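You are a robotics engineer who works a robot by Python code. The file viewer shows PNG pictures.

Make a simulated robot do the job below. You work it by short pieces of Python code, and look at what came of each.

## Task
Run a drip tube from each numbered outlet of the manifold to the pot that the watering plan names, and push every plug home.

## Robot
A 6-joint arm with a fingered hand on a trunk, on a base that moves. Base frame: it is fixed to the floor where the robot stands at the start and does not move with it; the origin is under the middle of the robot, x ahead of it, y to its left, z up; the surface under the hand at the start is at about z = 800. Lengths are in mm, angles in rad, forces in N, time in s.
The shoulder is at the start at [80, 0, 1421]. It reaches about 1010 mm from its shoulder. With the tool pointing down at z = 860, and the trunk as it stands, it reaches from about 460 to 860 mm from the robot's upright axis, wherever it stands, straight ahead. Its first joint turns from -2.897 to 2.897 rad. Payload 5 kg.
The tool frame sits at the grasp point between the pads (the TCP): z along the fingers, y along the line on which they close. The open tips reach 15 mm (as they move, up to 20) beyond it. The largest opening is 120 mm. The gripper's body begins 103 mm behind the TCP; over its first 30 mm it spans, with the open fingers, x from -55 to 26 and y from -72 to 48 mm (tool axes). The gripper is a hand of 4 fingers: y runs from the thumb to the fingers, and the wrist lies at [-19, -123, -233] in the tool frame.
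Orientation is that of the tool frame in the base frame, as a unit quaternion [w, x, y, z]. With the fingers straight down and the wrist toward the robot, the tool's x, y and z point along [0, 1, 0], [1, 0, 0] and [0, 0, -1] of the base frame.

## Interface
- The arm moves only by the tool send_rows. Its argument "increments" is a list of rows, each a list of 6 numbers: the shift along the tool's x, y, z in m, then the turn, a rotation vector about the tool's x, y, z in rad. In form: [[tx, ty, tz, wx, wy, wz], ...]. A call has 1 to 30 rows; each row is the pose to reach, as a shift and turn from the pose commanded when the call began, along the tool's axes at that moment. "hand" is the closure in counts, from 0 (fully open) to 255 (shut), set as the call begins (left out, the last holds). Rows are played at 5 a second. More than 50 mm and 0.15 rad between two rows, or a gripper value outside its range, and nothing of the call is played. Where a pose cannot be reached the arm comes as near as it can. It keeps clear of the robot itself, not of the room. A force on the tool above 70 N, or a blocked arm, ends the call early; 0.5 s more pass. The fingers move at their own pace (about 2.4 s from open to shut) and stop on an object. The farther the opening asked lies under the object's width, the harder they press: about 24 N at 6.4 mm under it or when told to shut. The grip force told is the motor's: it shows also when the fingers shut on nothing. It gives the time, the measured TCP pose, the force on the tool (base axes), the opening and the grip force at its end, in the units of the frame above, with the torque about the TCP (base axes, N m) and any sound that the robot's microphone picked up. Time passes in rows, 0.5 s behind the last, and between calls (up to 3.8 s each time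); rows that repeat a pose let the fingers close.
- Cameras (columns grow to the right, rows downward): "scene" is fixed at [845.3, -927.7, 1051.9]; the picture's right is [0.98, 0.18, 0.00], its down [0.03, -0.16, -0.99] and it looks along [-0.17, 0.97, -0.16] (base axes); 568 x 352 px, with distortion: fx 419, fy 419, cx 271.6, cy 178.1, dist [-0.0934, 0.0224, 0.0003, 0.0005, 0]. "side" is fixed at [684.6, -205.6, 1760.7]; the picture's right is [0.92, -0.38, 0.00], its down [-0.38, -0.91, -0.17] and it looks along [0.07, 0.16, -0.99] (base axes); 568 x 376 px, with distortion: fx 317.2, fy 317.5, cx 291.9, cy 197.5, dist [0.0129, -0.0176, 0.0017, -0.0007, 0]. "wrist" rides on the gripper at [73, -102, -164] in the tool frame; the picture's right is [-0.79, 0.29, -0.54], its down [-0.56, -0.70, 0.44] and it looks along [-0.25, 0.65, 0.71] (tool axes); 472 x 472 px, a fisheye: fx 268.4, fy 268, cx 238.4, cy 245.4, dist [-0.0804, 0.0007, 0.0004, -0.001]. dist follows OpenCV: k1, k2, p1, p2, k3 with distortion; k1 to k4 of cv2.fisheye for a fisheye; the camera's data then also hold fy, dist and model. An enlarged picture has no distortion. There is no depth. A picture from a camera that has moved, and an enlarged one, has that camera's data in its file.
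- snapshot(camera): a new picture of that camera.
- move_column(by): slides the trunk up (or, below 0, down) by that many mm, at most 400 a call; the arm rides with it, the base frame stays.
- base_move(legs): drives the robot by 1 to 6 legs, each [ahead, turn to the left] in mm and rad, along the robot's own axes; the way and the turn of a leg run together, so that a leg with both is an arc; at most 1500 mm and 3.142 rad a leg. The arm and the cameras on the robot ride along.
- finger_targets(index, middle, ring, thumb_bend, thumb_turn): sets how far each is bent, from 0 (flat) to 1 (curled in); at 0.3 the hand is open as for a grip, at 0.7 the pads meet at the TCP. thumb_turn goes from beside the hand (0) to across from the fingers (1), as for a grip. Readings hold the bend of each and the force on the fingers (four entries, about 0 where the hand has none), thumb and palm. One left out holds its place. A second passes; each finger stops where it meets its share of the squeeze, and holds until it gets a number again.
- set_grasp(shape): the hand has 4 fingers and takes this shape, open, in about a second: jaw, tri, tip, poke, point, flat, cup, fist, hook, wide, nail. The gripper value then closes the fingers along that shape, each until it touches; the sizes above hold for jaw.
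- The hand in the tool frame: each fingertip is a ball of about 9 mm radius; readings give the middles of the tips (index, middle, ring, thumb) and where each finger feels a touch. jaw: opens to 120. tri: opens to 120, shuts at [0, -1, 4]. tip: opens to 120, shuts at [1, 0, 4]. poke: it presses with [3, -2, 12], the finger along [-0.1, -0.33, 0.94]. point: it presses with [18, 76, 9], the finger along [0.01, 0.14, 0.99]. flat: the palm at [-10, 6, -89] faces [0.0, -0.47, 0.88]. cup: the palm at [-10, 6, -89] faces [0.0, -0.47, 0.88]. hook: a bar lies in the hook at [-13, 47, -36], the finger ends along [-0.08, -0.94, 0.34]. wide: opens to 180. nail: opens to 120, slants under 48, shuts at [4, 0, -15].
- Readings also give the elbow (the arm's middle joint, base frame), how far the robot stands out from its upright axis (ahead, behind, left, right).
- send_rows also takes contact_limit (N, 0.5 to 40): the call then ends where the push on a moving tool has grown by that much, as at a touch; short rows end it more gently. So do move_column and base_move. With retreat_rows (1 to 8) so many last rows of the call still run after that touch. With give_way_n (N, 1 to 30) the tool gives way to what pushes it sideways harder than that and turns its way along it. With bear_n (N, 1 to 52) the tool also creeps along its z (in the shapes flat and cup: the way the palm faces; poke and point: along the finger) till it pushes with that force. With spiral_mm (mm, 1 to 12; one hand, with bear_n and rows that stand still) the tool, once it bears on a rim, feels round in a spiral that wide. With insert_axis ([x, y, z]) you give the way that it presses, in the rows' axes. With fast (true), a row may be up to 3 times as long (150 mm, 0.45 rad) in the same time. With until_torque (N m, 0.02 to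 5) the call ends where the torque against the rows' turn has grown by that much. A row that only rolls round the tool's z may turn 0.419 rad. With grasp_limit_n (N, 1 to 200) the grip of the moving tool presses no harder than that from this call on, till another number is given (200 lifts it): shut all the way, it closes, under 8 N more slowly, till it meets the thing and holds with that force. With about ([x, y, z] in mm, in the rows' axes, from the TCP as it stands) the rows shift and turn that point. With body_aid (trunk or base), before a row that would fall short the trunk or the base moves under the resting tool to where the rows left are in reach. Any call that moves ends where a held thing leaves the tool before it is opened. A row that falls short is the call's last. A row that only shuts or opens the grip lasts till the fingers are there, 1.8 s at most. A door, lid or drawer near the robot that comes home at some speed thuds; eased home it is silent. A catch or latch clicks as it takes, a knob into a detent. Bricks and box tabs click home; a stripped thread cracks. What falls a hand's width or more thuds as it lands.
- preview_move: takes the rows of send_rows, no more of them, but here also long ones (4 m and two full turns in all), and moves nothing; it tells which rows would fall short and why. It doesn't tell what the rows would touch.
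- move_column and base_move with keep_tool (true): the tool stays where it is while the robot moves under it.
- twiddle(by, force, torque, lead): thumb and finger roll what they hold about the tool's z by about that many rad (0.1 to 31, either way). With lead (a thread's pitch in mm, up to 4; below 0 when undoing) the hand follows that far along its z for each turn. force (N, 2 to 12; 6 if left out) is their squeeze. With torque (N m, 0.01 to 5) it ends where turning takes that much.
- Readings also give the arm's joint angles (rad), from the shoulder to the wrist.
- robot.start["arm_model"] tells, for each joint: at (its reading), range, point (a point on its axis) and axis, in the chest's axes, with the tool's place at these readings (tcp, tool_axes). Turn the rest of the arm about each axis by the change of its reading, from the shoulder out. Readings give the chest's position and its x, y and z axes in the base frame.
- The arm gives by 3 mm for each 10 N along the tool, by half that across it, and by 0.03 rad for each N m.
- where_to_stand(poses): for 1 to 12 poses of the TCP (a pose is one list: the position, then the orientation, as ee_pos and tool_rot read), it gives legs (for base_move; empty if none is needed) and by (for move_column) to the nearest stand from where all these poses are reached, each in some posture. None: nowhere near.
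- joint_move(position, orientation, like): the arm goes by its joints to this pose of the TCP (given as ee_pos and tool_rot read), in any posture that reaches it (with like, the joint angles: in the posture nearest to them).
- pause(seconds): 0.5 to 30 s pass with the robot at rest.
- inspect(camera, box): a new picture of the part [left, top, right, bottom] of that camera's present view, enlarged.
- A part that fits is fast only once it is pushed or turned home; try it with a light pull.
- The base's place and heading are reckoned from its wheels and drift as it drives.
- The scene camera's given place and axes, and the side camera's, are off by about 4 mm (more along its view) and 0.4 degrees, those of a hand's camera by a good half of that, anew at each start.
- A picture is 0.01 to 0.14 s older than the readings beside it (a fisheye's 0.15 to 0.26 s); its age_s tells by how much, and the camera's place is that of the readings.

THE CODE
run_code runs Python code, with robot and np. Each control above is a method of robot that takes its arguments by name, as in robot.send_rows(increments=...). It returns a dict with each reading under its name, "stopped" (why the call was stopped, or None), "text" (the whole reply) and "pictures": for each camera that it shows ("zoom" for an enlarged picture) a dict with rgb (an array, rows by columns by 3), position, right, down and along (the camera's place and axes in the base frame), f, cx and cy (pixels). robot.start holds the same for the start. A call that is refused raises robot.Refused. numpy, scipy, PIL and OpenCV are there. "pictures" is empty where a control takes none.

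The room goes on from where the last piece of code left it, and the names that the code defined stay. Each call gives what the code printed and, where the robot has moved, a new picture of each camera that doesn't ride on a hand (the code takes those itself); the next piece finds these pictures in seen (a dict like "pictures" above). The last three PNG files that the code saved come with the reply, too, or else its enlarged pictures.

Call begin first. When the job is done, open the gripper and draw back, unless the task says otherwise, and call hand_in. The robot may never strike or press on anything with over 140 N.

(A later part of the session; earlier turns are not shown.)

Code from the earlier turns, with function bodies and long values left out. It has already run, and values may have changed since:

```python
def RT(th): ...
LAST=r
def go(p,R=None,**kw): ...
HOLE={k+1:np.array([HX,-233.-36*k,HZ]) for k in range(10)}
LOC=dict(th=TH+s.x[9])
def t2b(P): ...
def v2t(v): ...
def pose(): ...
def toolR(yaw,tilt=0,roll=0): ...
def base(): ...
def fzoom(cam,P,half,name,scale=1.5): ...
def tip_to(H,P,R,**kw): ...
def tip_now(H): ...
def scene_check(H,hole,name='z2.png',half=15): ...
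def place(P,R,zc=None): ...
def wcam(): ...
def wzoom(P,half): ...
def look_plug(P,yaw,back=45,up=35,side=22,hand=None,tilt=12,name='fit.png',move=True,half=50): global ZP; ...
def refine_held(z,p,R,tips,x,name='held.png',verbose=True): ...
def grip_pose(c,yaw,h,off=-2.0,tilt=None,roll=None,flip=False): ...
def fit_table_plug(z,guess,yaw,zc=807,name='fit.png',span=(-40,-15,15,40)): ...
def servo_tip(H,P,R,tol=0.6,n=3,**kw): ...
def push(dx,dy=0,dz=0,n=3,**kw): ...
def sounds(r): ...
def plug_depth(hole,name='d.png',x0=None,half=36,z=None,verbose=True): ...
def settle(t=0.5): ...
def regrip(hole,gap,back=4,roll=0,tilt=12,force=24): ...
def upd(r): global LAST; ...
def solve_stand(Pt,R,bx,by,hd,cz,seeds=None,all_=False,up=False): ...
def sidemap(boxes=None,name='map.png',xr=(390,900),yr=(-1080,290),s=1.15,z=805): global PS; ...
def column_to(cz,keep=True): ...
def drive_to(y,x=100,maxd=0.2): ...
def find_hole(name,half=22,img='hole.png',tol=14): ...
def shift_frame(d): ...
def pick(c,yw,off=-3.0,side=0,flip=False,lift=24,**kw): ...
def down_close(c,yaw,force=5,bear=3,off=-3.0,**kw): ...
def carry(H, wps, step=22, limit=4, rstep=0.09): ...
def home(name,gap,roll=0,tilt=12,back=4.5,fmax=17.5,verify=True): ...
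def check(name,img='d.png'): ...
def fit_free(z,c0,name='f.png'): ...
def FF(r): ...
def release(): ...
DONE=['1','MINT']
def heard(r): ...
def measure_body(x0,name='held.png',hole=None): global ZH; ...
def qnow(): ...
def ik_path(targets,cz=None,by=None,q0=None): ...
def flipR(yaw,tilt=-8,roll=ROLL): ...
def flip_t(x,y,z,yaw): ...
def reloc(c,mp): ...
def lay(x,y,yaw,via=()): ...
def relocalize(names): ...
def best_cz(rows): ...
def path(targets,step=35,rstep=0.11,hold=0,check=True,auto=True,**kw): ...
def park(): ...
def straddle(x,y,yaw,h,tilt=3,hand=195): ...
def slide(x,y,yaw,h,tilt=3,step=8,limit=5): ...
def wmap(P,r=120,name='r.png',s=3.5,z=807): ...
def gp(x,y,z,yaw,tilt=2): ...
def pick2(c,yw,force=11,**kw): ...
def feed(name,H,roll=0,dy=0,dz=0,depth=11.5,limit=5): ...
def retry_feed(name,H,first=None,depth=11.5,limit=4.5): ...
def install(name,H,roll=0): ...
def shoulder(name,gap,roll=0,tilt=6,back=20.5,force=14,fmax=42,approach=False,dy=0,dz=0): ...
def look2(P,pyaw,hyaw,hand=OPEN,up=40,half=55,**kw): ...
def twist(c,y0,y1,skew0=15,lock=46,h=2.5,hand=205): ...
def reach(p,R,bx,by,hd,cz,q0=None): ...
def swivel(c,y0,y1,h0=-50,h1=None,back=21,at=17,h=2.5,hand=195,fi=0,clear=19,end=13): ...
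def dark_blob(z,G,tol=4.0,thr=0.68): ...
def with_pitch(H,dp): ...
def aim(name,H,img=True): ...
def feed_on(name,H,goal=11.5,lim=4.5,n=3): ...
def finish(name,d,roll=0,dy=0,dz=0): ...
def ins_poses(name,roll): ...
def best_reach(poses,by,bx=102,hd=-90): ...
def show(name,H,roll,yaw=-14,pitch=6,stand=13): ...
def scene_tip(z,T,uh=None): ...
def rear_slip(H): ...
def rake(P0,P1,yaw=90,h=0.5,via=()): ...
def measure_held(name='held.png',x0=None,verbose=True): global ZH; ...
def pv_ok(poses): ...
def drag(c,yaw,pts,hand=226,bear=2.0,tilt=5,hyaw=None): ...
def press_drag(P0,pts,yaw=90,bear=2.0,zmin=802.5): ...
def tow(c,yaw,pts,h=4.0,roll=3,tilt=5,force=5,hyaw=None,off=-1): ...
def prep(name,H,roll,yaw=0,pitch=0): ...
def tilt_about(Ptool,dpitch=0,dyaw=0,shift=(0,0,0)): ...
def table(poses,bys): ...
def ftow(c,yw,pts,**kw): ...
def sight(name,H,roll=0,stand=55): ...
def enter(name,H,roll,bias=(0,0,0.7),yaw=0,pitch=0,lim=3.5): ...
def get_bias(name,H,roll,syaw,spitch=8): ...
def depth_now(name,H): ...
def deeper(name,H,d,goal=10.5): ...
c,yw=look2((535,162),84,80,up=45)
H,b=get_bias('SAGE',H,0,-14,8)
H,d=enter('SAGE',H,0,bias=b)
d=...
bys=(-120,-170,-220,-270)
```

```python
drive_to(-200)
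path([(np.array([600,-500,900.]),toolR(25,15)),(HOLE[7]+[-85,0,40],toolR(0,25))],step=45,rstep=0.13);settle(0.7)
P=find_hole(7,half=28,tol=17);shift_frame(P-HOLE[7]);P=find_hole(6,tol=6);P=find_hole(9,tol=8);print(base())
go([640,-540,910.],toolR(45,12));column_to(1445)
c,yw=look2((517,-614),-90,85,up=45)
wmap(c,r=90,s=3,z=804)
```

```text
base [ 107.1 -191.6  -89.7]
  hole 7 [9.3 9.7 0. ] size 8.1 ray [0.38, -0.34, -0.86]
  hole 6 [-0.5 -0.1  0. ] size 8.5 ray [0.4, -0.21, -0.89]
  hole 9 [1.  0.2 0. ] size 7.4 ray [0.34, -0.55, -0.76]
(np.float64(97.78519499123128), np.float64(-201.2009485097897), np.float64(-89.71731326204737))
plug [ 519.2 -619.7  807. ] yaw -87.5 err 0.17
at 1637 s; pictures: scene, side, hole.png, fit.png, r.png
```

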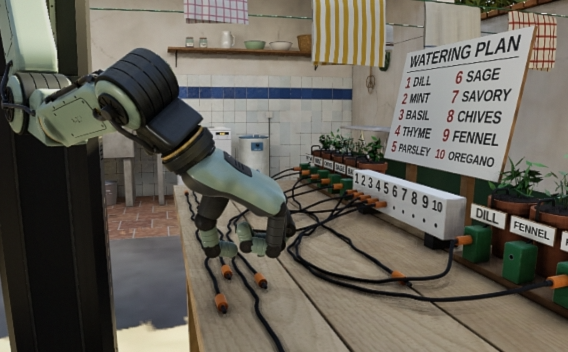

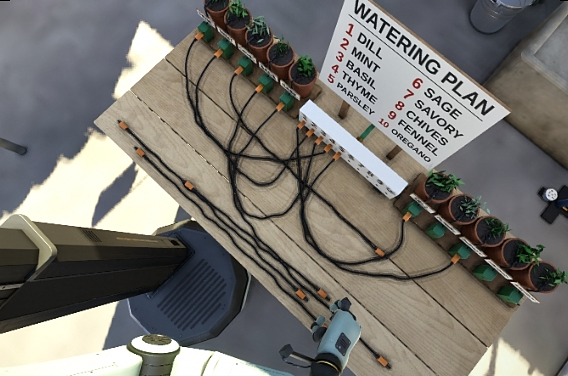

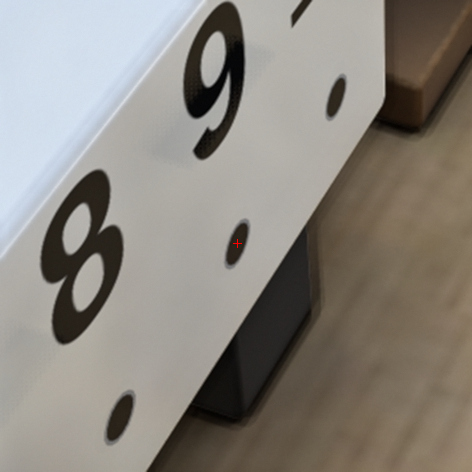

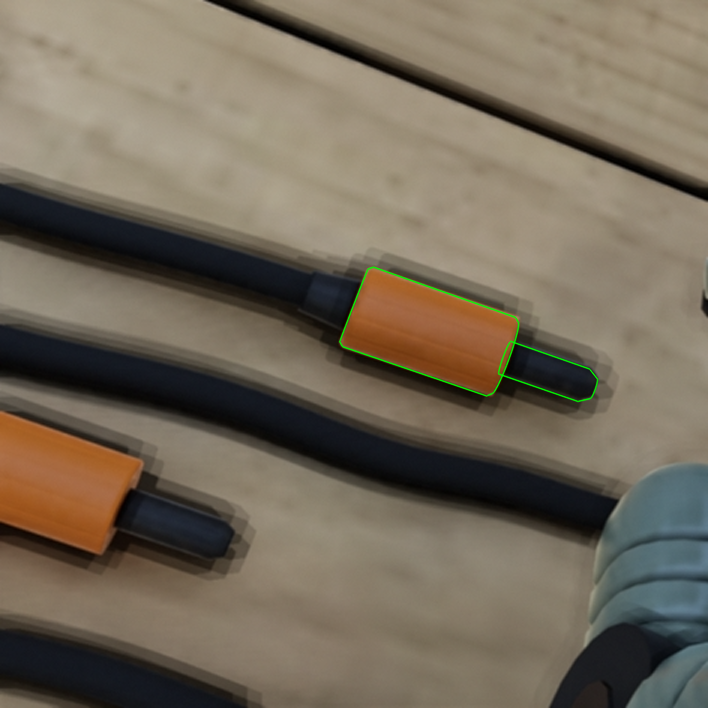

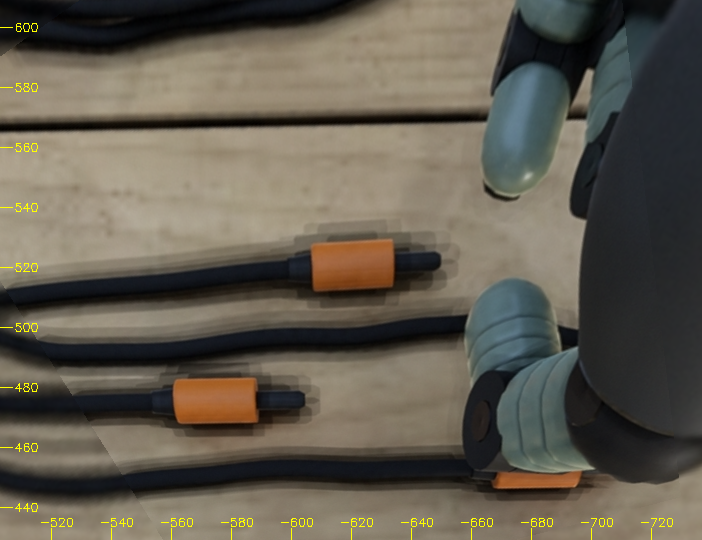

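```python
ftow(c,yw,[(542,-620,-72),(563,-614,-42)],h=4.3,roll=3,tilt=2)
c,yw=look2((556,-617),-60,-35,up=45)
wmap(c,r=80,s=3.5,z=804)
```

```text
down h 3.2 False None [ 0.  -0.6  0.6]
  ff [4.5, 0.1, 0.0, 0.0, 4.5, 0.0] tips [4.9, 10.2, -13.6] [2.5, -17.0, -16.6] touch [[1.7, 4.1, -8.2], None, None, [0.0, -8.6, -8.4]]
  opening 6.1
  towed [1.6 0.7 0.4] None 6.1
plug [ 560.7 -620.2  807. ] yaw -64.6 err 0.20
at 1660 s; pictures: scene, side, z1.png, fit.png, r.png
```

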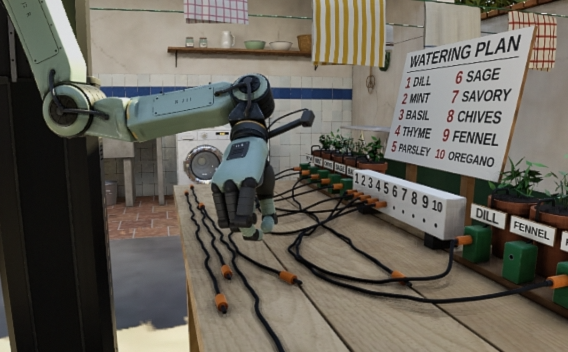

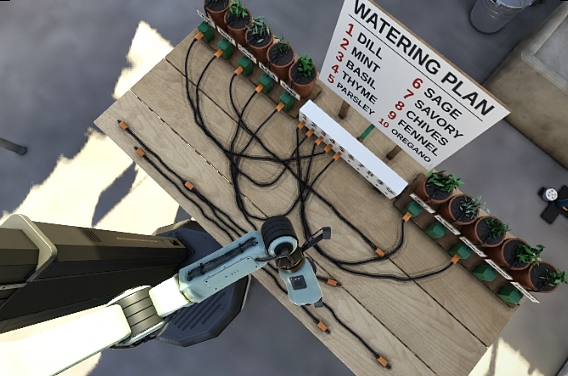

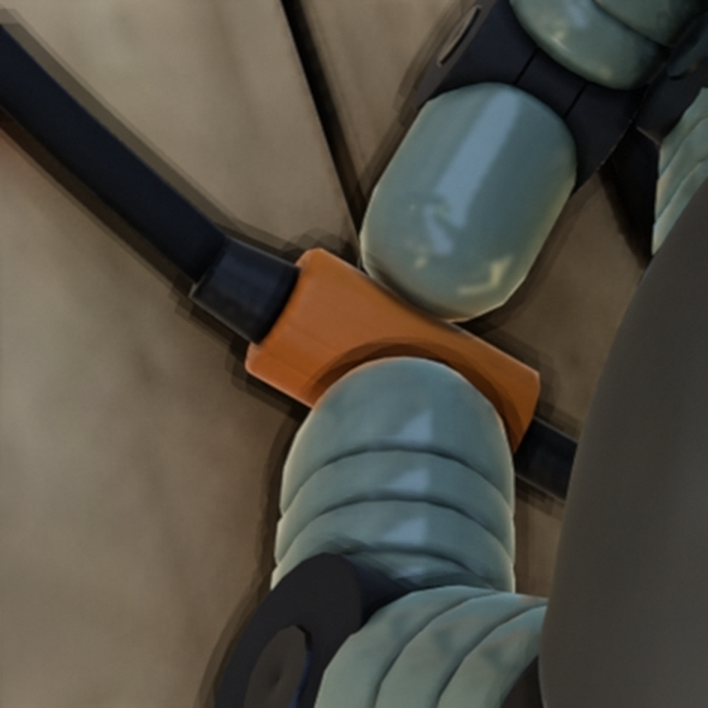

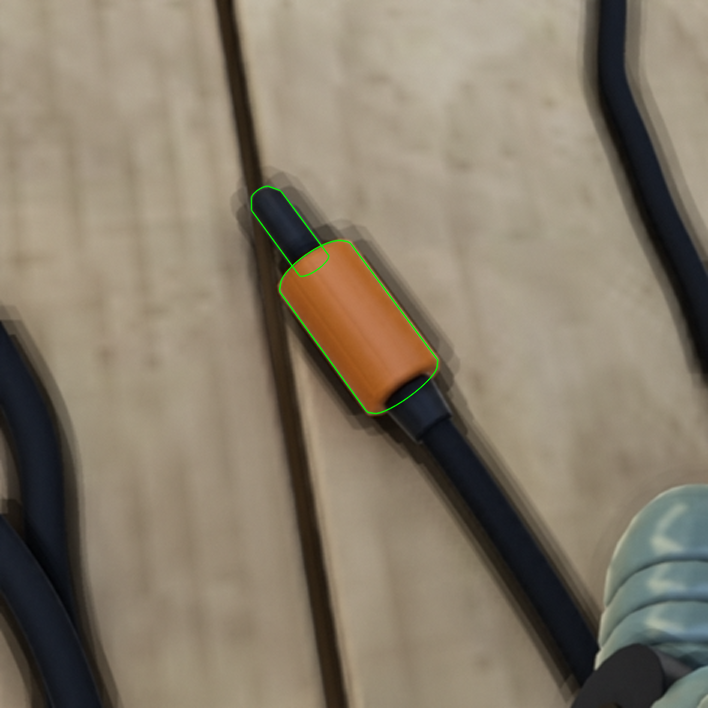

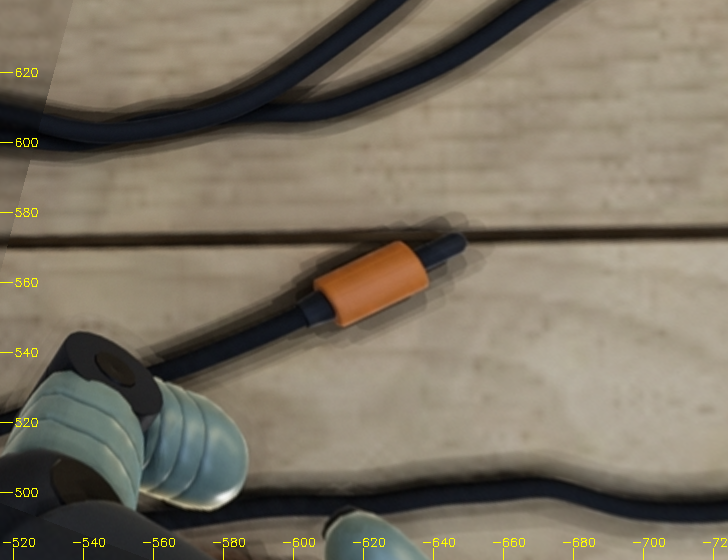

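```python
def best_reach(poses,by,bx=102,hd=-90):
    return max(((min(reach(p,R,bx,by,hd,cz)[0] for p,R in poses),cz) for cz in range(1170,1476,15)))
ps=[grip_pose(c,yw+4,24,-3),grip_pose(c,yw+4,-2,-3)]
m=best_reach(ps,base()[1],base()[0]);print(m);column_to(m[1])
H=pick2(c,yw+4,side=2)
carry(H,[(575,-605,870,-50),(620,-550,920,-25),(690,-470,915,-5)],limit=None);column_to(1290)
carry(H,[(755,-420,868,0)],limit=None)
H=measure_held('h0.png',x0=H['x']);fzoom('scene',[680,-400,850],110,'s1.png',1)
```

```text
(np.float64(0.25), 1455)
  down: pinch height 809.6 [None, None, None, [-1.1, -14.6, -6.6]]
  ff [4.1, 0.0, 0.1, 0.1, 3.9, 0.0] tips [4.8, 11.1, -14.1] [3.2, -17.2, -17.8] touch [[4.6, 4.2, -13.6], None, None, [1.7, -8.9, -15.6]]
  opening 7.4
  t 1670.7 held c [  3.8  -1.9 -11.7] yaw 1.0 pitch -8.5 tip [32.5 -1.3 -7.4] n 50 70 err 0.14 [(-9, 0.14), (-9, 0.14), (-9, 0.14), (-9, 0.14), (-22, 0.17)]
  gf 11.5
  t 1678.2 held c [  4.6  -2.2 -12. ] yaw 0.1 pitch -5.0 tip [33.4 -2.1 -9.5] n 44 71 err 0.06 [(-5, 0.06)]
at 1678 s; pictures: scene, side, h0.png, s1.png
```

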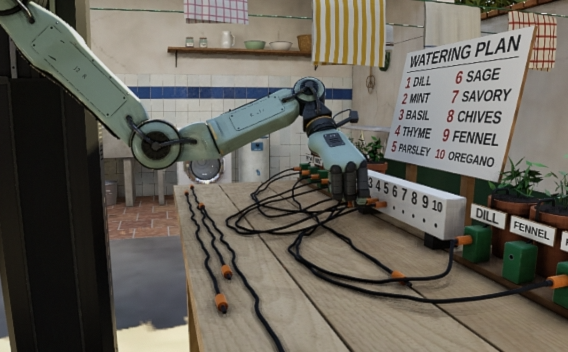

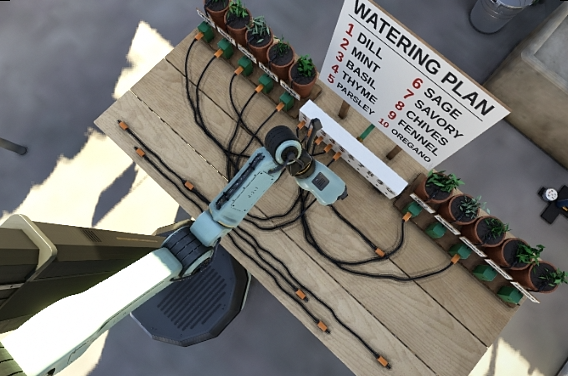

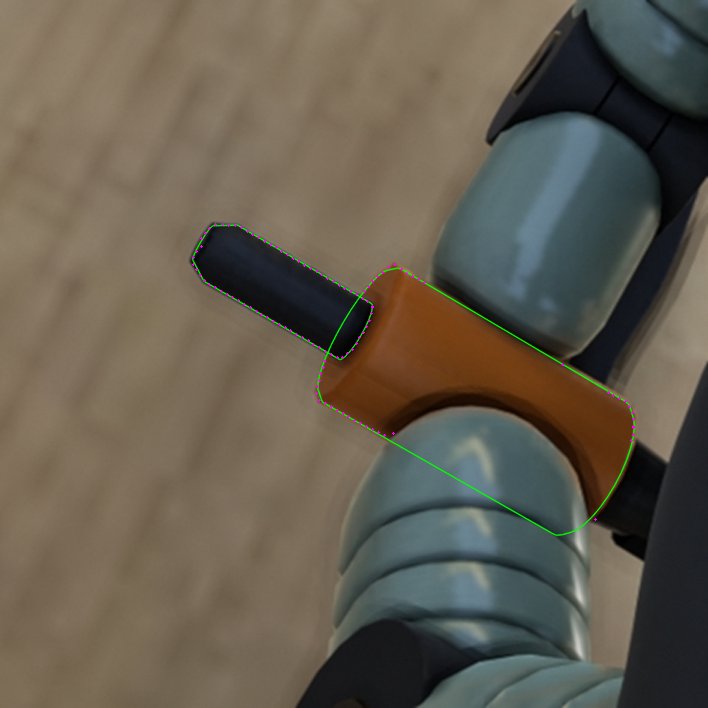

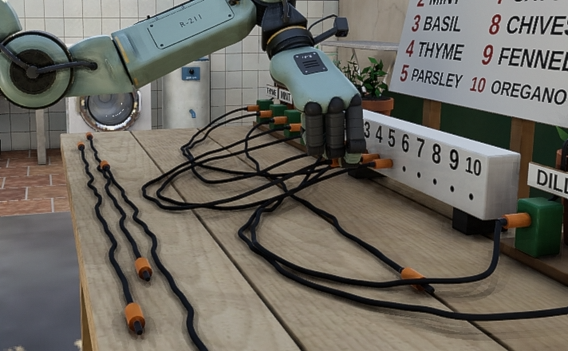

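```python
prep(6,H,22,0,1)
H=sight(6,H,roll=10)
H,b=get_bias(6,H,14,-20,10)
H,d=enter(6,H,22,bias=b,pitch=1,yaw=-1)
if d>3: d=deeper(6,H,d,goal=9.5)
```

```text
trunk 1240 margin 0.24
  hole 6 [ 0.6 -1.6  0. ] size 7.4 ray [0.32, -0.34, -0.88]
  hole 6 [ 0.4 -0.2  0. ] size 7.5 ray [0.31, -0.35, -0.88]
  hole 6 [-0.9 -0.6  0. ] size 7.4 ray [0.3, -0.35, -0.89]
  t 1683.6 held c [  4.4  -2.1 -11.8] yaw 0.2 pitch -6.3 tip [33.2 -2.  -8.6] n 49 70 err 0.06 [(-6, 0.06)]
  aim: model [-19.6   0.3  -0.5] seen [-19.6   0.8   1. ] found [False, True, True]
  bias z 2.2
  t 1691.9 held c [  4.4  -2.1 -11.9] yaw -0.9 pitch -6.1 tip [33.2 -2.6 -8.8] n 48 70 err 0.07 [(-6, 0.07)]
  before: tip [-10.4  -1.1   1. ]
  stopped
  depth by pose [ 5.2 -0.5 -1.7] slip 0.1 F [-1.3  0.3  0.1] gf 11.4
  depth by pose [ 5.5 -0.6 -2.2] slip 0.3 F [-2.5  0.   0.7] gf 11.0
  depth by pose [ 5.3 -1.4 -1.9] slip 0.4 F [-2.3  0.2  1. ] gf 10.7
  depth by pose [ 5.5 -1.4 -1.8] slip 0.4 F [-2.5  0.   0.6] gf 10.6
at 1705 s; pictures: scene, side, hole.png, aim.png, h0.png
```

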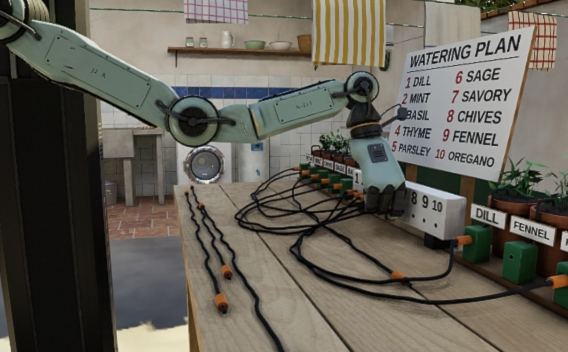

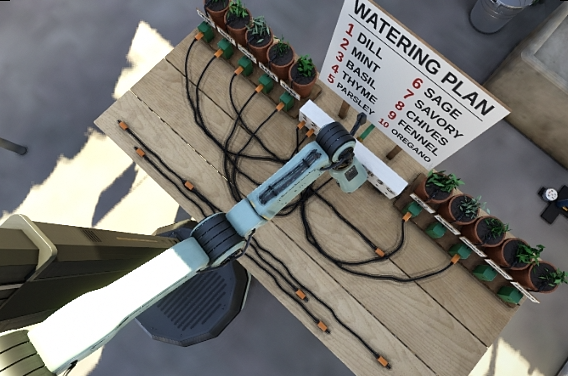

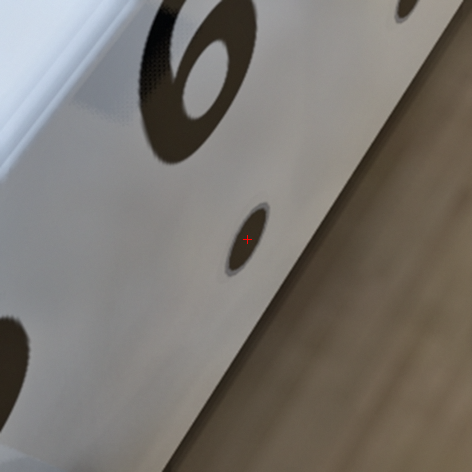

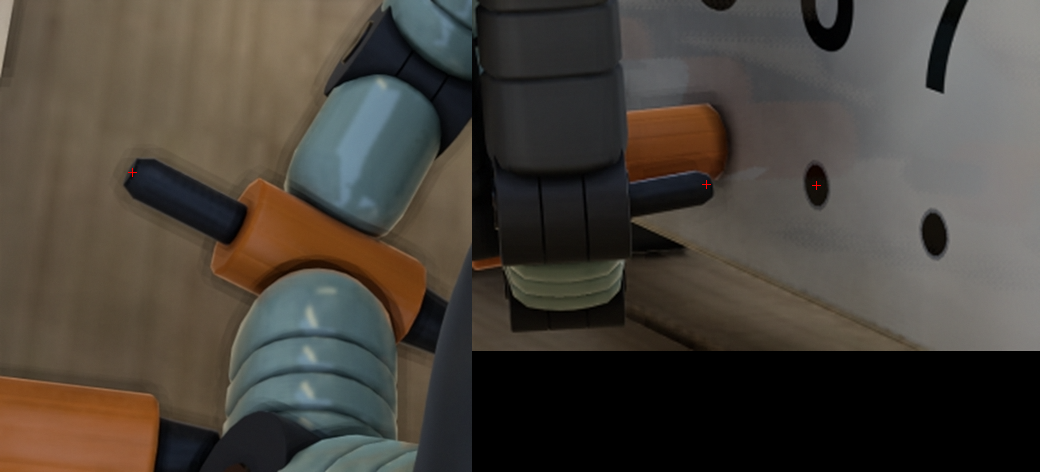

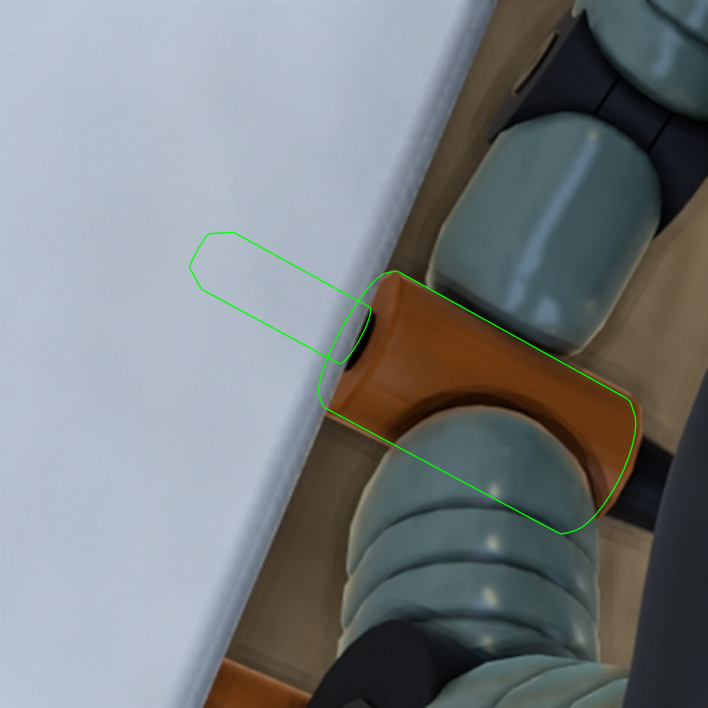

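```python
print([k for k in LAST if k not in ('text','pictures')])
tk=[k for k in LAST if 'torque' in k][0]
for i in range(4):
    r=push(1.2,0,0.15,n=1);r=settle(0.5);F=FF(r);T=v2t(r[tk])
    print((tip_now(H)-HOLE[6]),F,np.round(T,3),'arm y %.0f z %.0f'%(-1000*T[2]/F[0],1000*T[1]/F[0]),r['finger forces'])
    if F[0]<-8: break
d=depth_now(6,H);print(HOLE[6]-pose()[0])
```

```text
['stopped', 'time', 'ee_pos', 'tool_rot', 'force', 'mean force', 'ft_torque', 'opening', 'grip_force', 'shape', 'bend', 'finger forces', 'fingertips', 'touch', 'joint angles', 'elbow', 'trunk travel left (down, up)', 'robot x, y, heading', 'stands out', 'chest position', 'chest axes']
[ 5.7 -1.3 -1.9] [-6.1 -0.3  0.4] [ 0.  -0.1 -0. ] arm y -7 z 17 [10.0, 0.0, 0.1, 0.1, 10.3, 0.0]
[ 6.4 -0.6 -1.9] [-6.3 -0.3  1. ] [ 0.  -0.1 -0. ] arm y -2 z 14 [10.1, 0.0, 0.0, 0.0, 10.5, 0.1]
[ 7.7 -1.7 -1.4] [-5.5  0.3  1.2] [-0.  -0.1 -0.1] arm y -9 z 15 [9.7, 0.0, 0.0, 0.0, 10.7, 0.1]
[ 8.2 -1.5 -1.5] [-5.8  0.1  0.9] [-0.  -0.1 -0. ] arm y -2 z 12 [10.1, 0.1, 0.1, 0.0, 10.6, 0.0]
  depth by pose [ 8.2 -1.5 -1.5] slip 0.6 F [-5.8  0.1  0.9] gf 10.5
[23.4 -2.8 14.6]
at 1710 s; pictures: scene, side, h0.png
```

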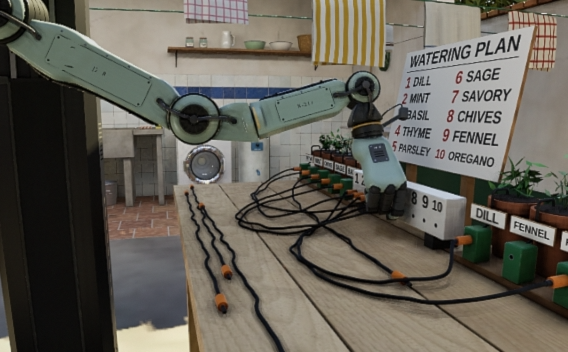

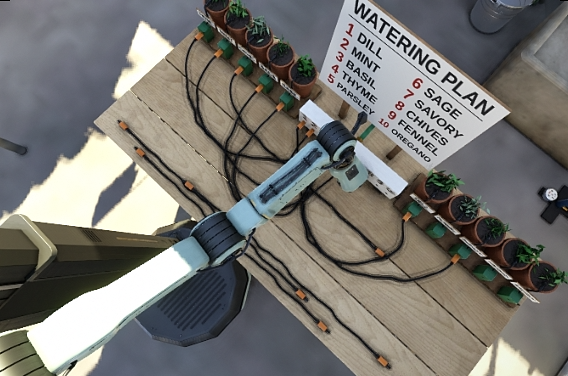

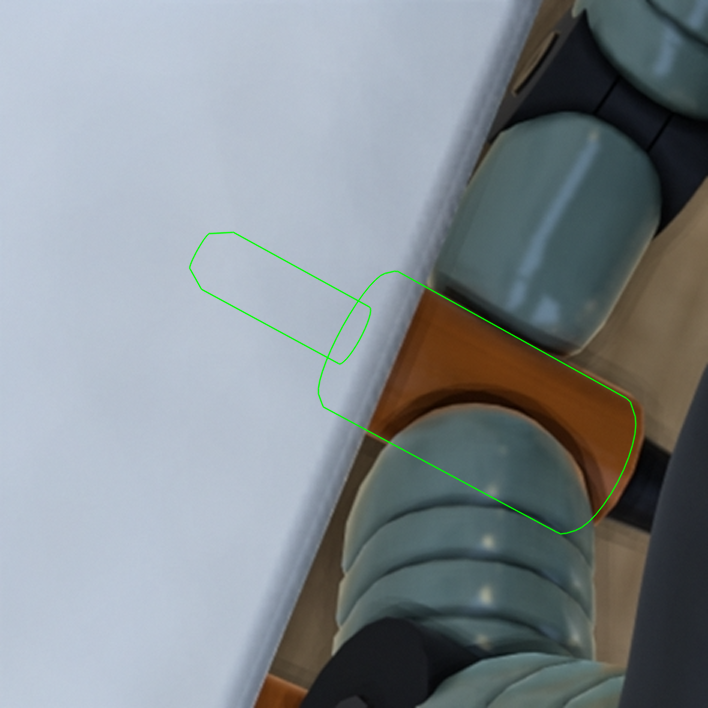

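```python
def deeper(name,H,d,goal=9.5):
    d0=d;x=0
    for i in range(10):
        F=FF(LAST);lat=np.clip(np.where(np.abs(F[1:])>0.6,F[1:]*0.35,0),-0.5,0.5)
        r=push(1.4,lat[0],lat[1],n=1);x+=1.4;F=FF(r)
        if F[0]<-8.5 or d0+x+0.3*F[0]>goal: break
    settle(0.5);return depth_now(name,H)
r=push(1.8,0,0.3,n=2);settle(0.5);d=depth_now(6,H)
ok=finish(6,d,24,dy=-0.5,dz=-1)
if 6 in DONE: park();M=sidemap()
```

```text
depth by pose [11.  -0.2 -1.1] slip 0.9 F [-7.2  0.1  0.4] gf 10.6
  regrip open 0.7 at [ 0.6 -0.4 -0.2] F [-1.3 -0.3  0. ]
  >> heard: snap
   ff [13.9, 0.0, 0.0, 0.0, 12.0, 0.0] [5.0, 8.0, -14.1] [0.4, -13.0, -16.8] [[7.2, 1.8, -14.3], None, None, [3.7, -7.7, -15.5]] F [-9.2 -0.3  0.2]
  push 1.8:5 2.2:8 3.5:10 4.2:13 7.4:9* 7.5:12 8.0:18 lat [0.4 0.7] snap True
gap -0.2 [ 0.8 -1.1  0.9 -0. ]
DONE ['1', 'MINT', 'THYME', 2, 'CHIVES', 'BASIL', 3, 4, 'DILL', 5, 'PARSLEY', 'SAGE', 6]
[(719, -661, 92, 281), (496, -857, 88, 274), (478, -101, 94, 288), (472, 190, 91, 306), (473, -569, 91, 281), (450, -673, 88, 274), (448, 85, 89, 310)]
at 1738 s; pictures: scene, side, h0.png, d.png, map.png
```

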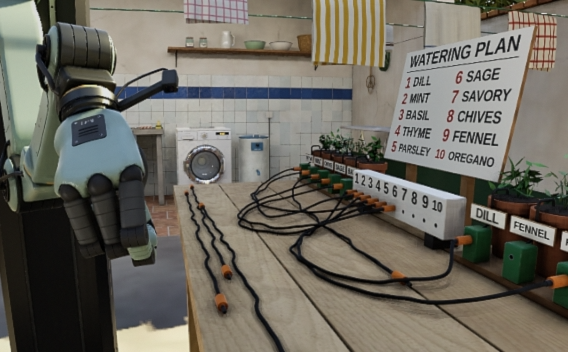

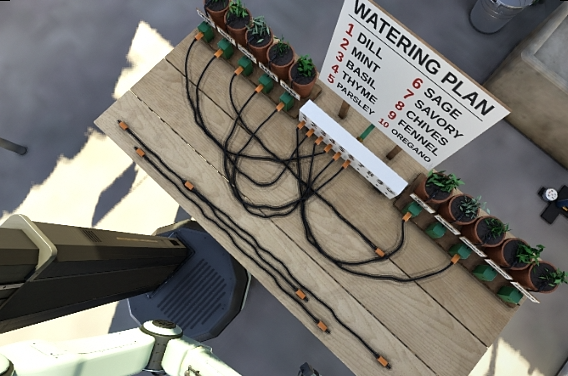

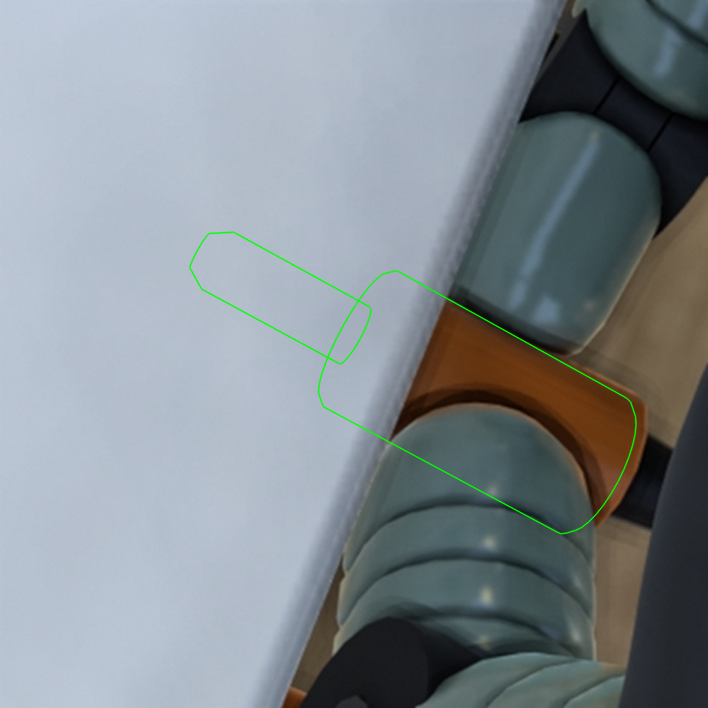

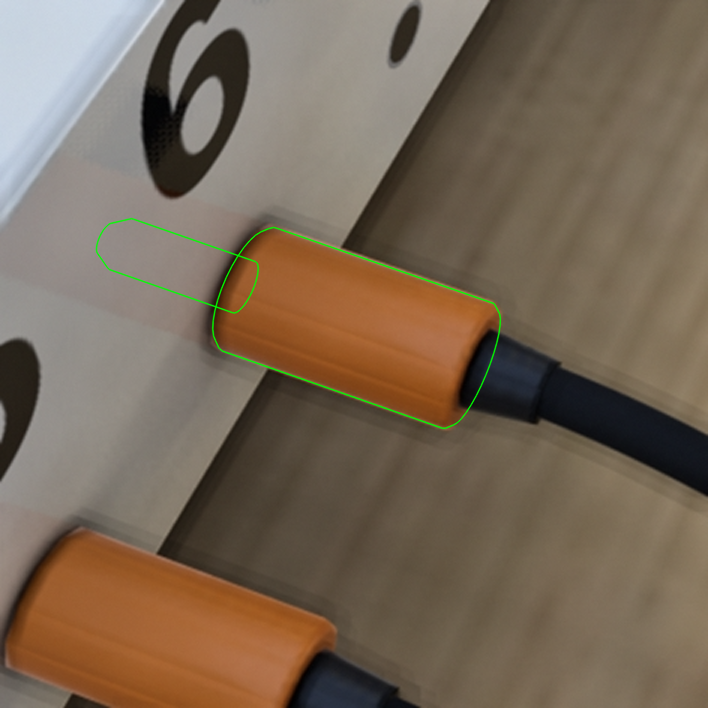

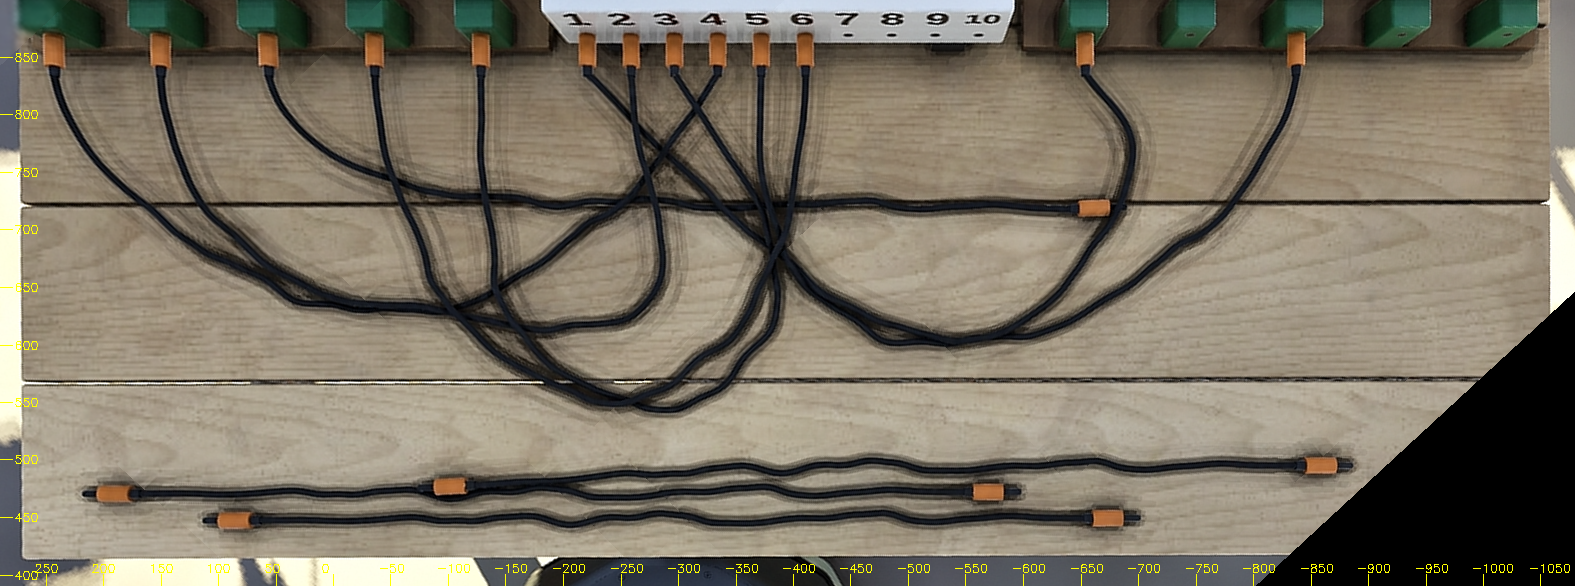

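```python
path([(np.array([480,-420,910.]),toolR(45,10))],step=45,rstep=0.13);column_to(1450)
c,yw=look2((478,-101),90,85,up=45)
wmap(c,r=70,s=4,z=804,name='r.png')
```

```text
plug [ 473.1 -108.8  807. ] yaw 92.9 err 0.21
at 1746 s; pictures: scene, side, fit.png, r.png
```

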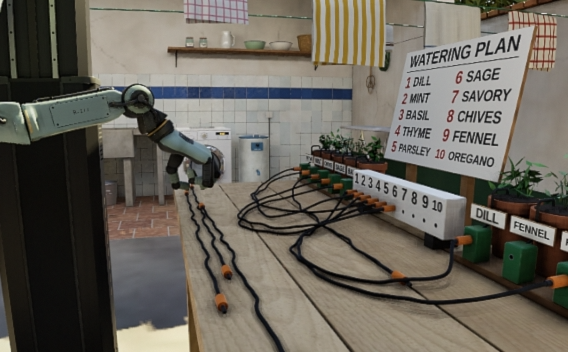

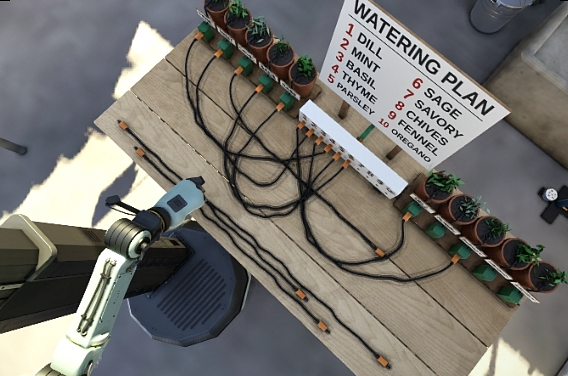

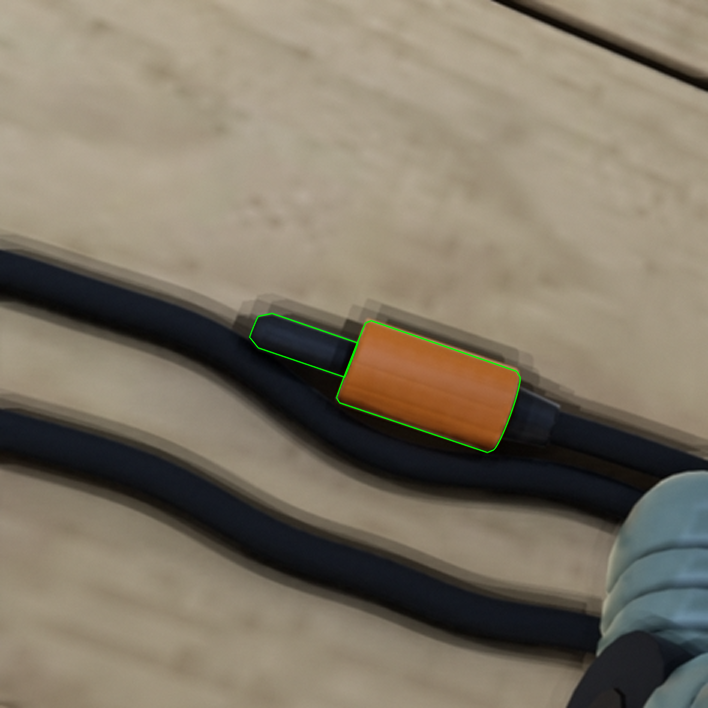

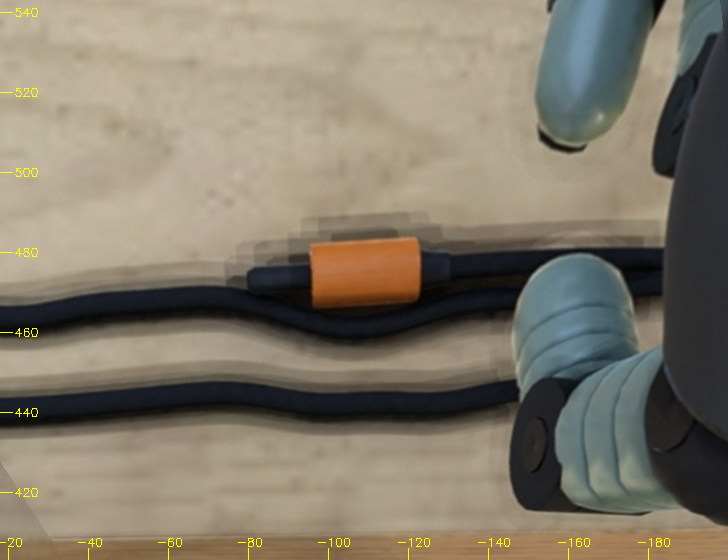

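```python
def turn_frame(deg,pivot):
    bb=t2b(pivot);LOC['th']+=np.radians(deg);LOC['off']=bb-RT(LOC['th'])@pivot;LOC['off'][2]=0
turn_frame(1.0,HOLE[6]);print(base())
c,yw,e=look_plug((478,-102),92,move=False);print(c,yw)
tow(c,yw,[(505,-95,85),(540,-70,72)],h=5.5,roll=3)
c,yw=look2((535,-72),75,72,up=45)
```

```text
(np.float64(101.5598669899541), np.float64(-187.2374994379869), np.float64(-90.71731326204737))
[ 478.5 -102.3  807. ] 91.34815997231348
  down h 5.4 False None [-0.4 -0.   0.6]
  ff [4.3, 0.0, 0.1, 0.0, 4.0, 0.0] tips [4.8, 11.2, -14.8] [3.0, -15.6, -15.9] touch [[-0.2, 3.8, -7.6], None, None, [-0.4, -8.4, -8.3]]
  opening 6.9
  towed [ 1.3 -0.2  1. ] None 6.9
plug [538.8 -69.5 807. ] yaw 77.8 err 0.15
at 1762 s; pictures: scene, side, z0.png, z1.png, fit.png
```

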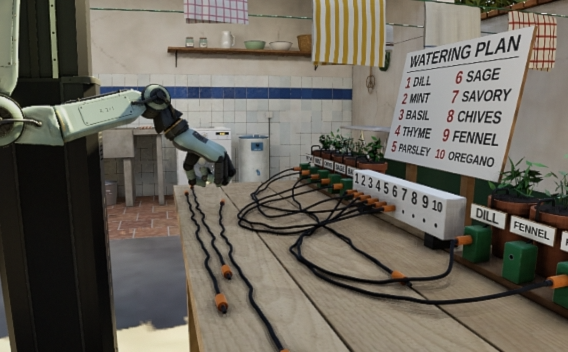

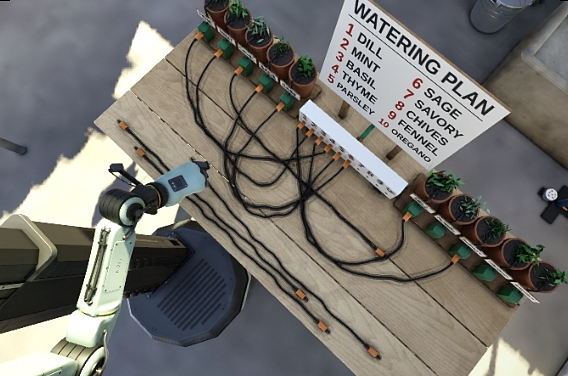

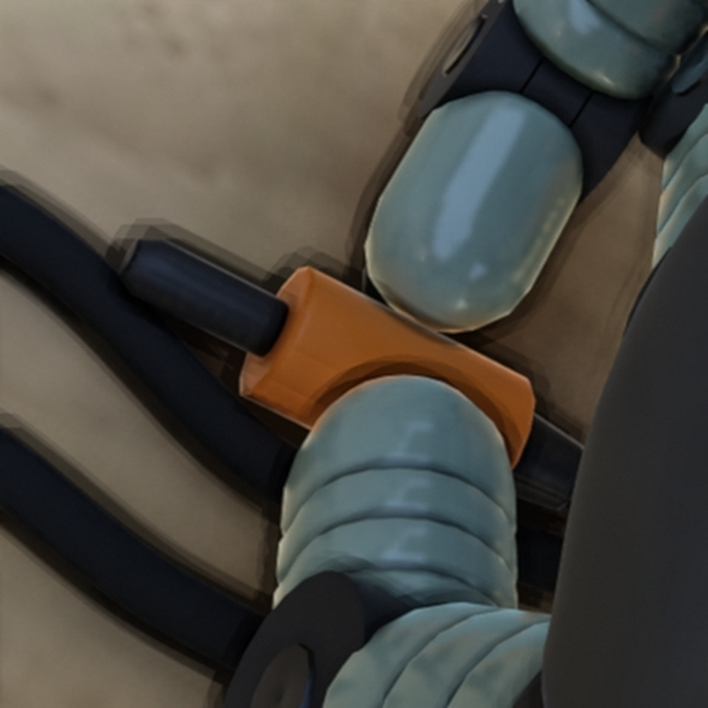

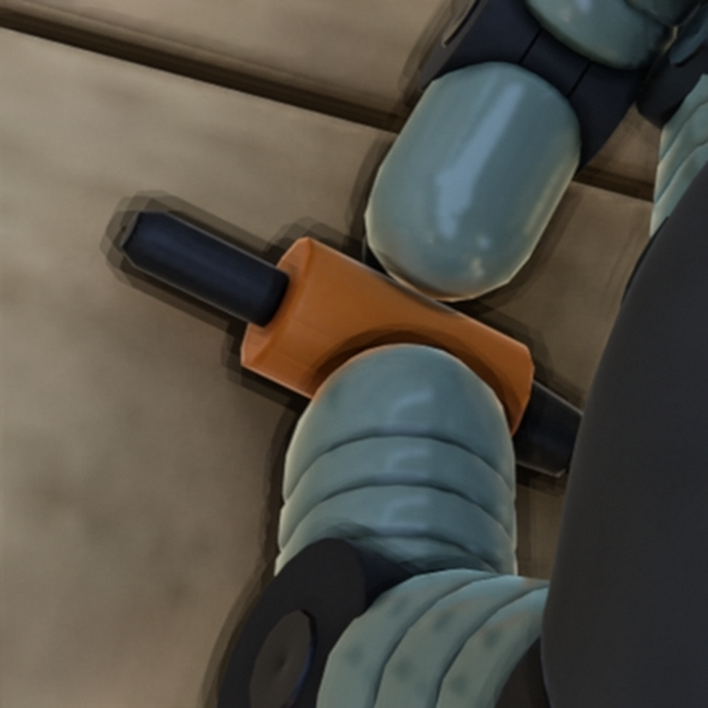

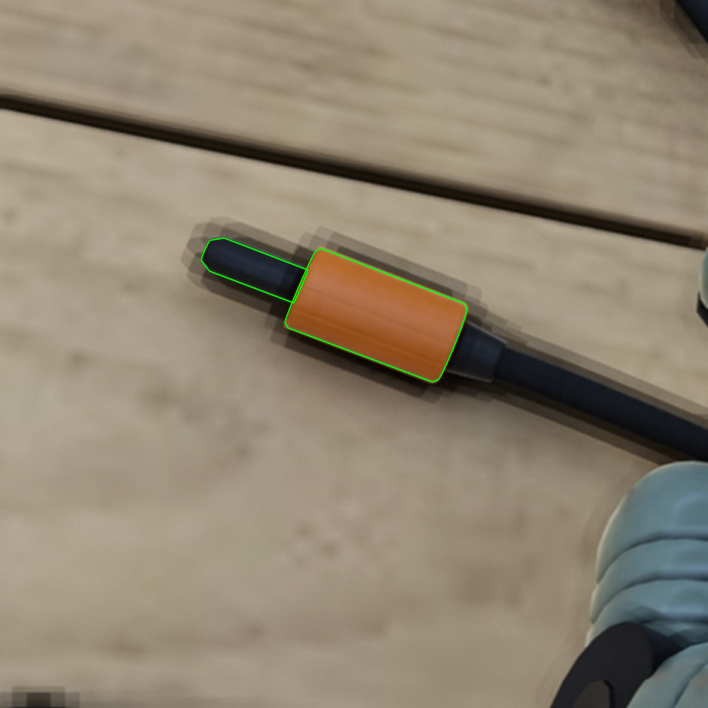

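```python
c0=c.copy();go(pose()[0]+[0,0,60])
r=upd(robot.base_move(legs=[[110.,0.]],keep_tool=True));print(base())
c,yw=look2(c0,yw,72,up=45);c=reloc(c,c0)
H=pick2(c,yw)
carry(H,[(542,-95,890,74),(590,-200,995,55),(660,-340,1010,28),(725,-435,935,6),(758,-450,868,0)],limit=None)
H=measure_held('h0.png',x0=H['x']);fzoom('scene',[640,-450,850],120,'s1.png',1)
```

```text
>> cut short: leg 1
(np.float64(100.75597058606616), np.float64(-224.12657303128574), np.float64(-90.48813014399504))
plug [536.5 -68.7 807. ] yaw 77.7 err 0.14
PREVIEW: would fall short: row 2, 3 (row 2: the arm would meet the robot's body; short by 12.0 mm and 0.035 rad; no clear posture reaches the last pose from here; it does with the base -100.0 mm ahead and 0.0 to the left; it does with the tool turned by [-0.07, 0.244, 0.035] rad about the base axes; with body_aid the robot looks for a place from which the rows are in reach)
Traceback (most recent call last):
  File "code76", line 4, in pick2
    pick(c,yw,**kw);r=hold(3,hand=255,grasp_limit_n=force);H=measure_held('h0.png');print('  gf',LAST['grip_force']);return H
    ~~~~^^^^^^^^^^^
  File "code47", line 10, in pick
    go(*grip_pose(c+l,yw,24,off,flip=flip,**kw),hand=OPEN,step=20)
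    ~~^^^^^^^^^^^^^^^^^^^^^^^^^^^^^^^^^^^^^^^^^^^^^^^^^^^^^^^^^^^^
  File "code10", line 35, in go
    return path([(np.array(p,float),R)],**kw)
  File "code66", line 23, in path
    print('PREVIEW:',pv['text'].split('\n')[0]);raise RuntimeError('unreachable')
                                                ^^^^^^^^^^^^^^^^^^^^^^^^^^^^^^^^^
RuntimeError: unreachable
at 1766 s; pictures: scene, side, fit.png
```

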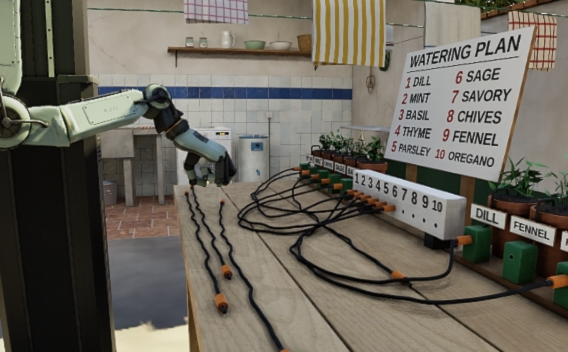

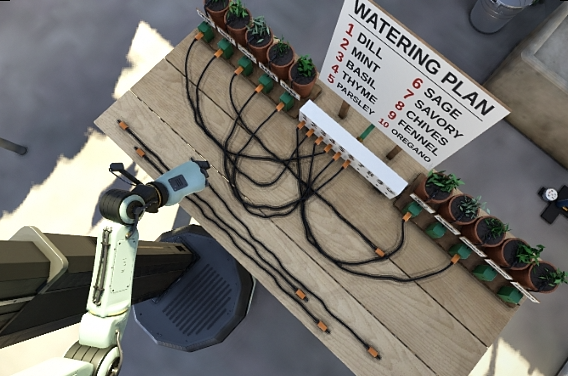

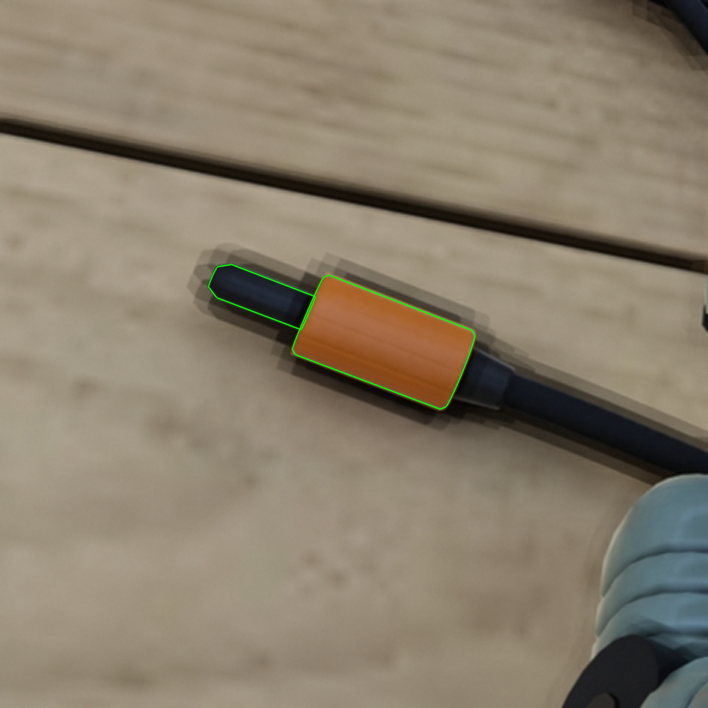

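```python
r=upd(robot.base_move(legs=[[-85.,0.]],keep_tool=True));print(base())
c,yw=look2(c0,yw,72,up=45);c=reloc(c,c0)
H=pick2(c,yw)
carry(H,[(542,-95,890,74),(590,-200,995,55),(660,-340,1010,28),(715,-425,945,8)],limit=None)
r=upd(robot.base_move(legs=[[150.,0.]],keep_tool=True));print(base())
column_to(1330)
carry(H,[(755,-450,870,0)],limit=None)
H=measure_held('h0.png',x0=H['x']);fzoom('scene',[640,-450,850],120,'s1.png',1)
```

```text
(np.float64(102.19055187301389), np.float64(-139.08486003299444), np.float64(-90.54542592350812))
plug [537.8 -70.4 807. ] yaw 77.9 err 0.15
  down: pinch height 808.5 [None, None, None, [-2.7, -18.1, -7.5]]
  ff [3.7, 0.0, 0.1, 0.0, 3.8, 0.1] tips [6.0, 11.9, -14.1] [2.5, -16.8, -17.0] touch [[3.6, 4.6, -13.3], None, None, [2.5, -8.0, -15.0]]
  opening 7.8
  t 1778.4 held c [  5.7  -2.1 -11.6] yaw -4.5 pitch -7.5 tip [34.3 -4.4 -7.8] n 52 71 err 0.08 [(-7, 0.08)]
  gf 11.8
(np.float64(100.24292810955039), np.float64(-283.6498837820292), np.float64(-90.43083436448195))
  t 1792.6 held c [  7.1  -3.1 -10.5] yaw -0.7 pitch 2.5 tip [ 36.1  -3.4 -11.7] n 52 71 err 0.07 [(-1, 0.08)]
at 1793 s; pictures: scene, side, fit.png, h0.png, s1.png
```

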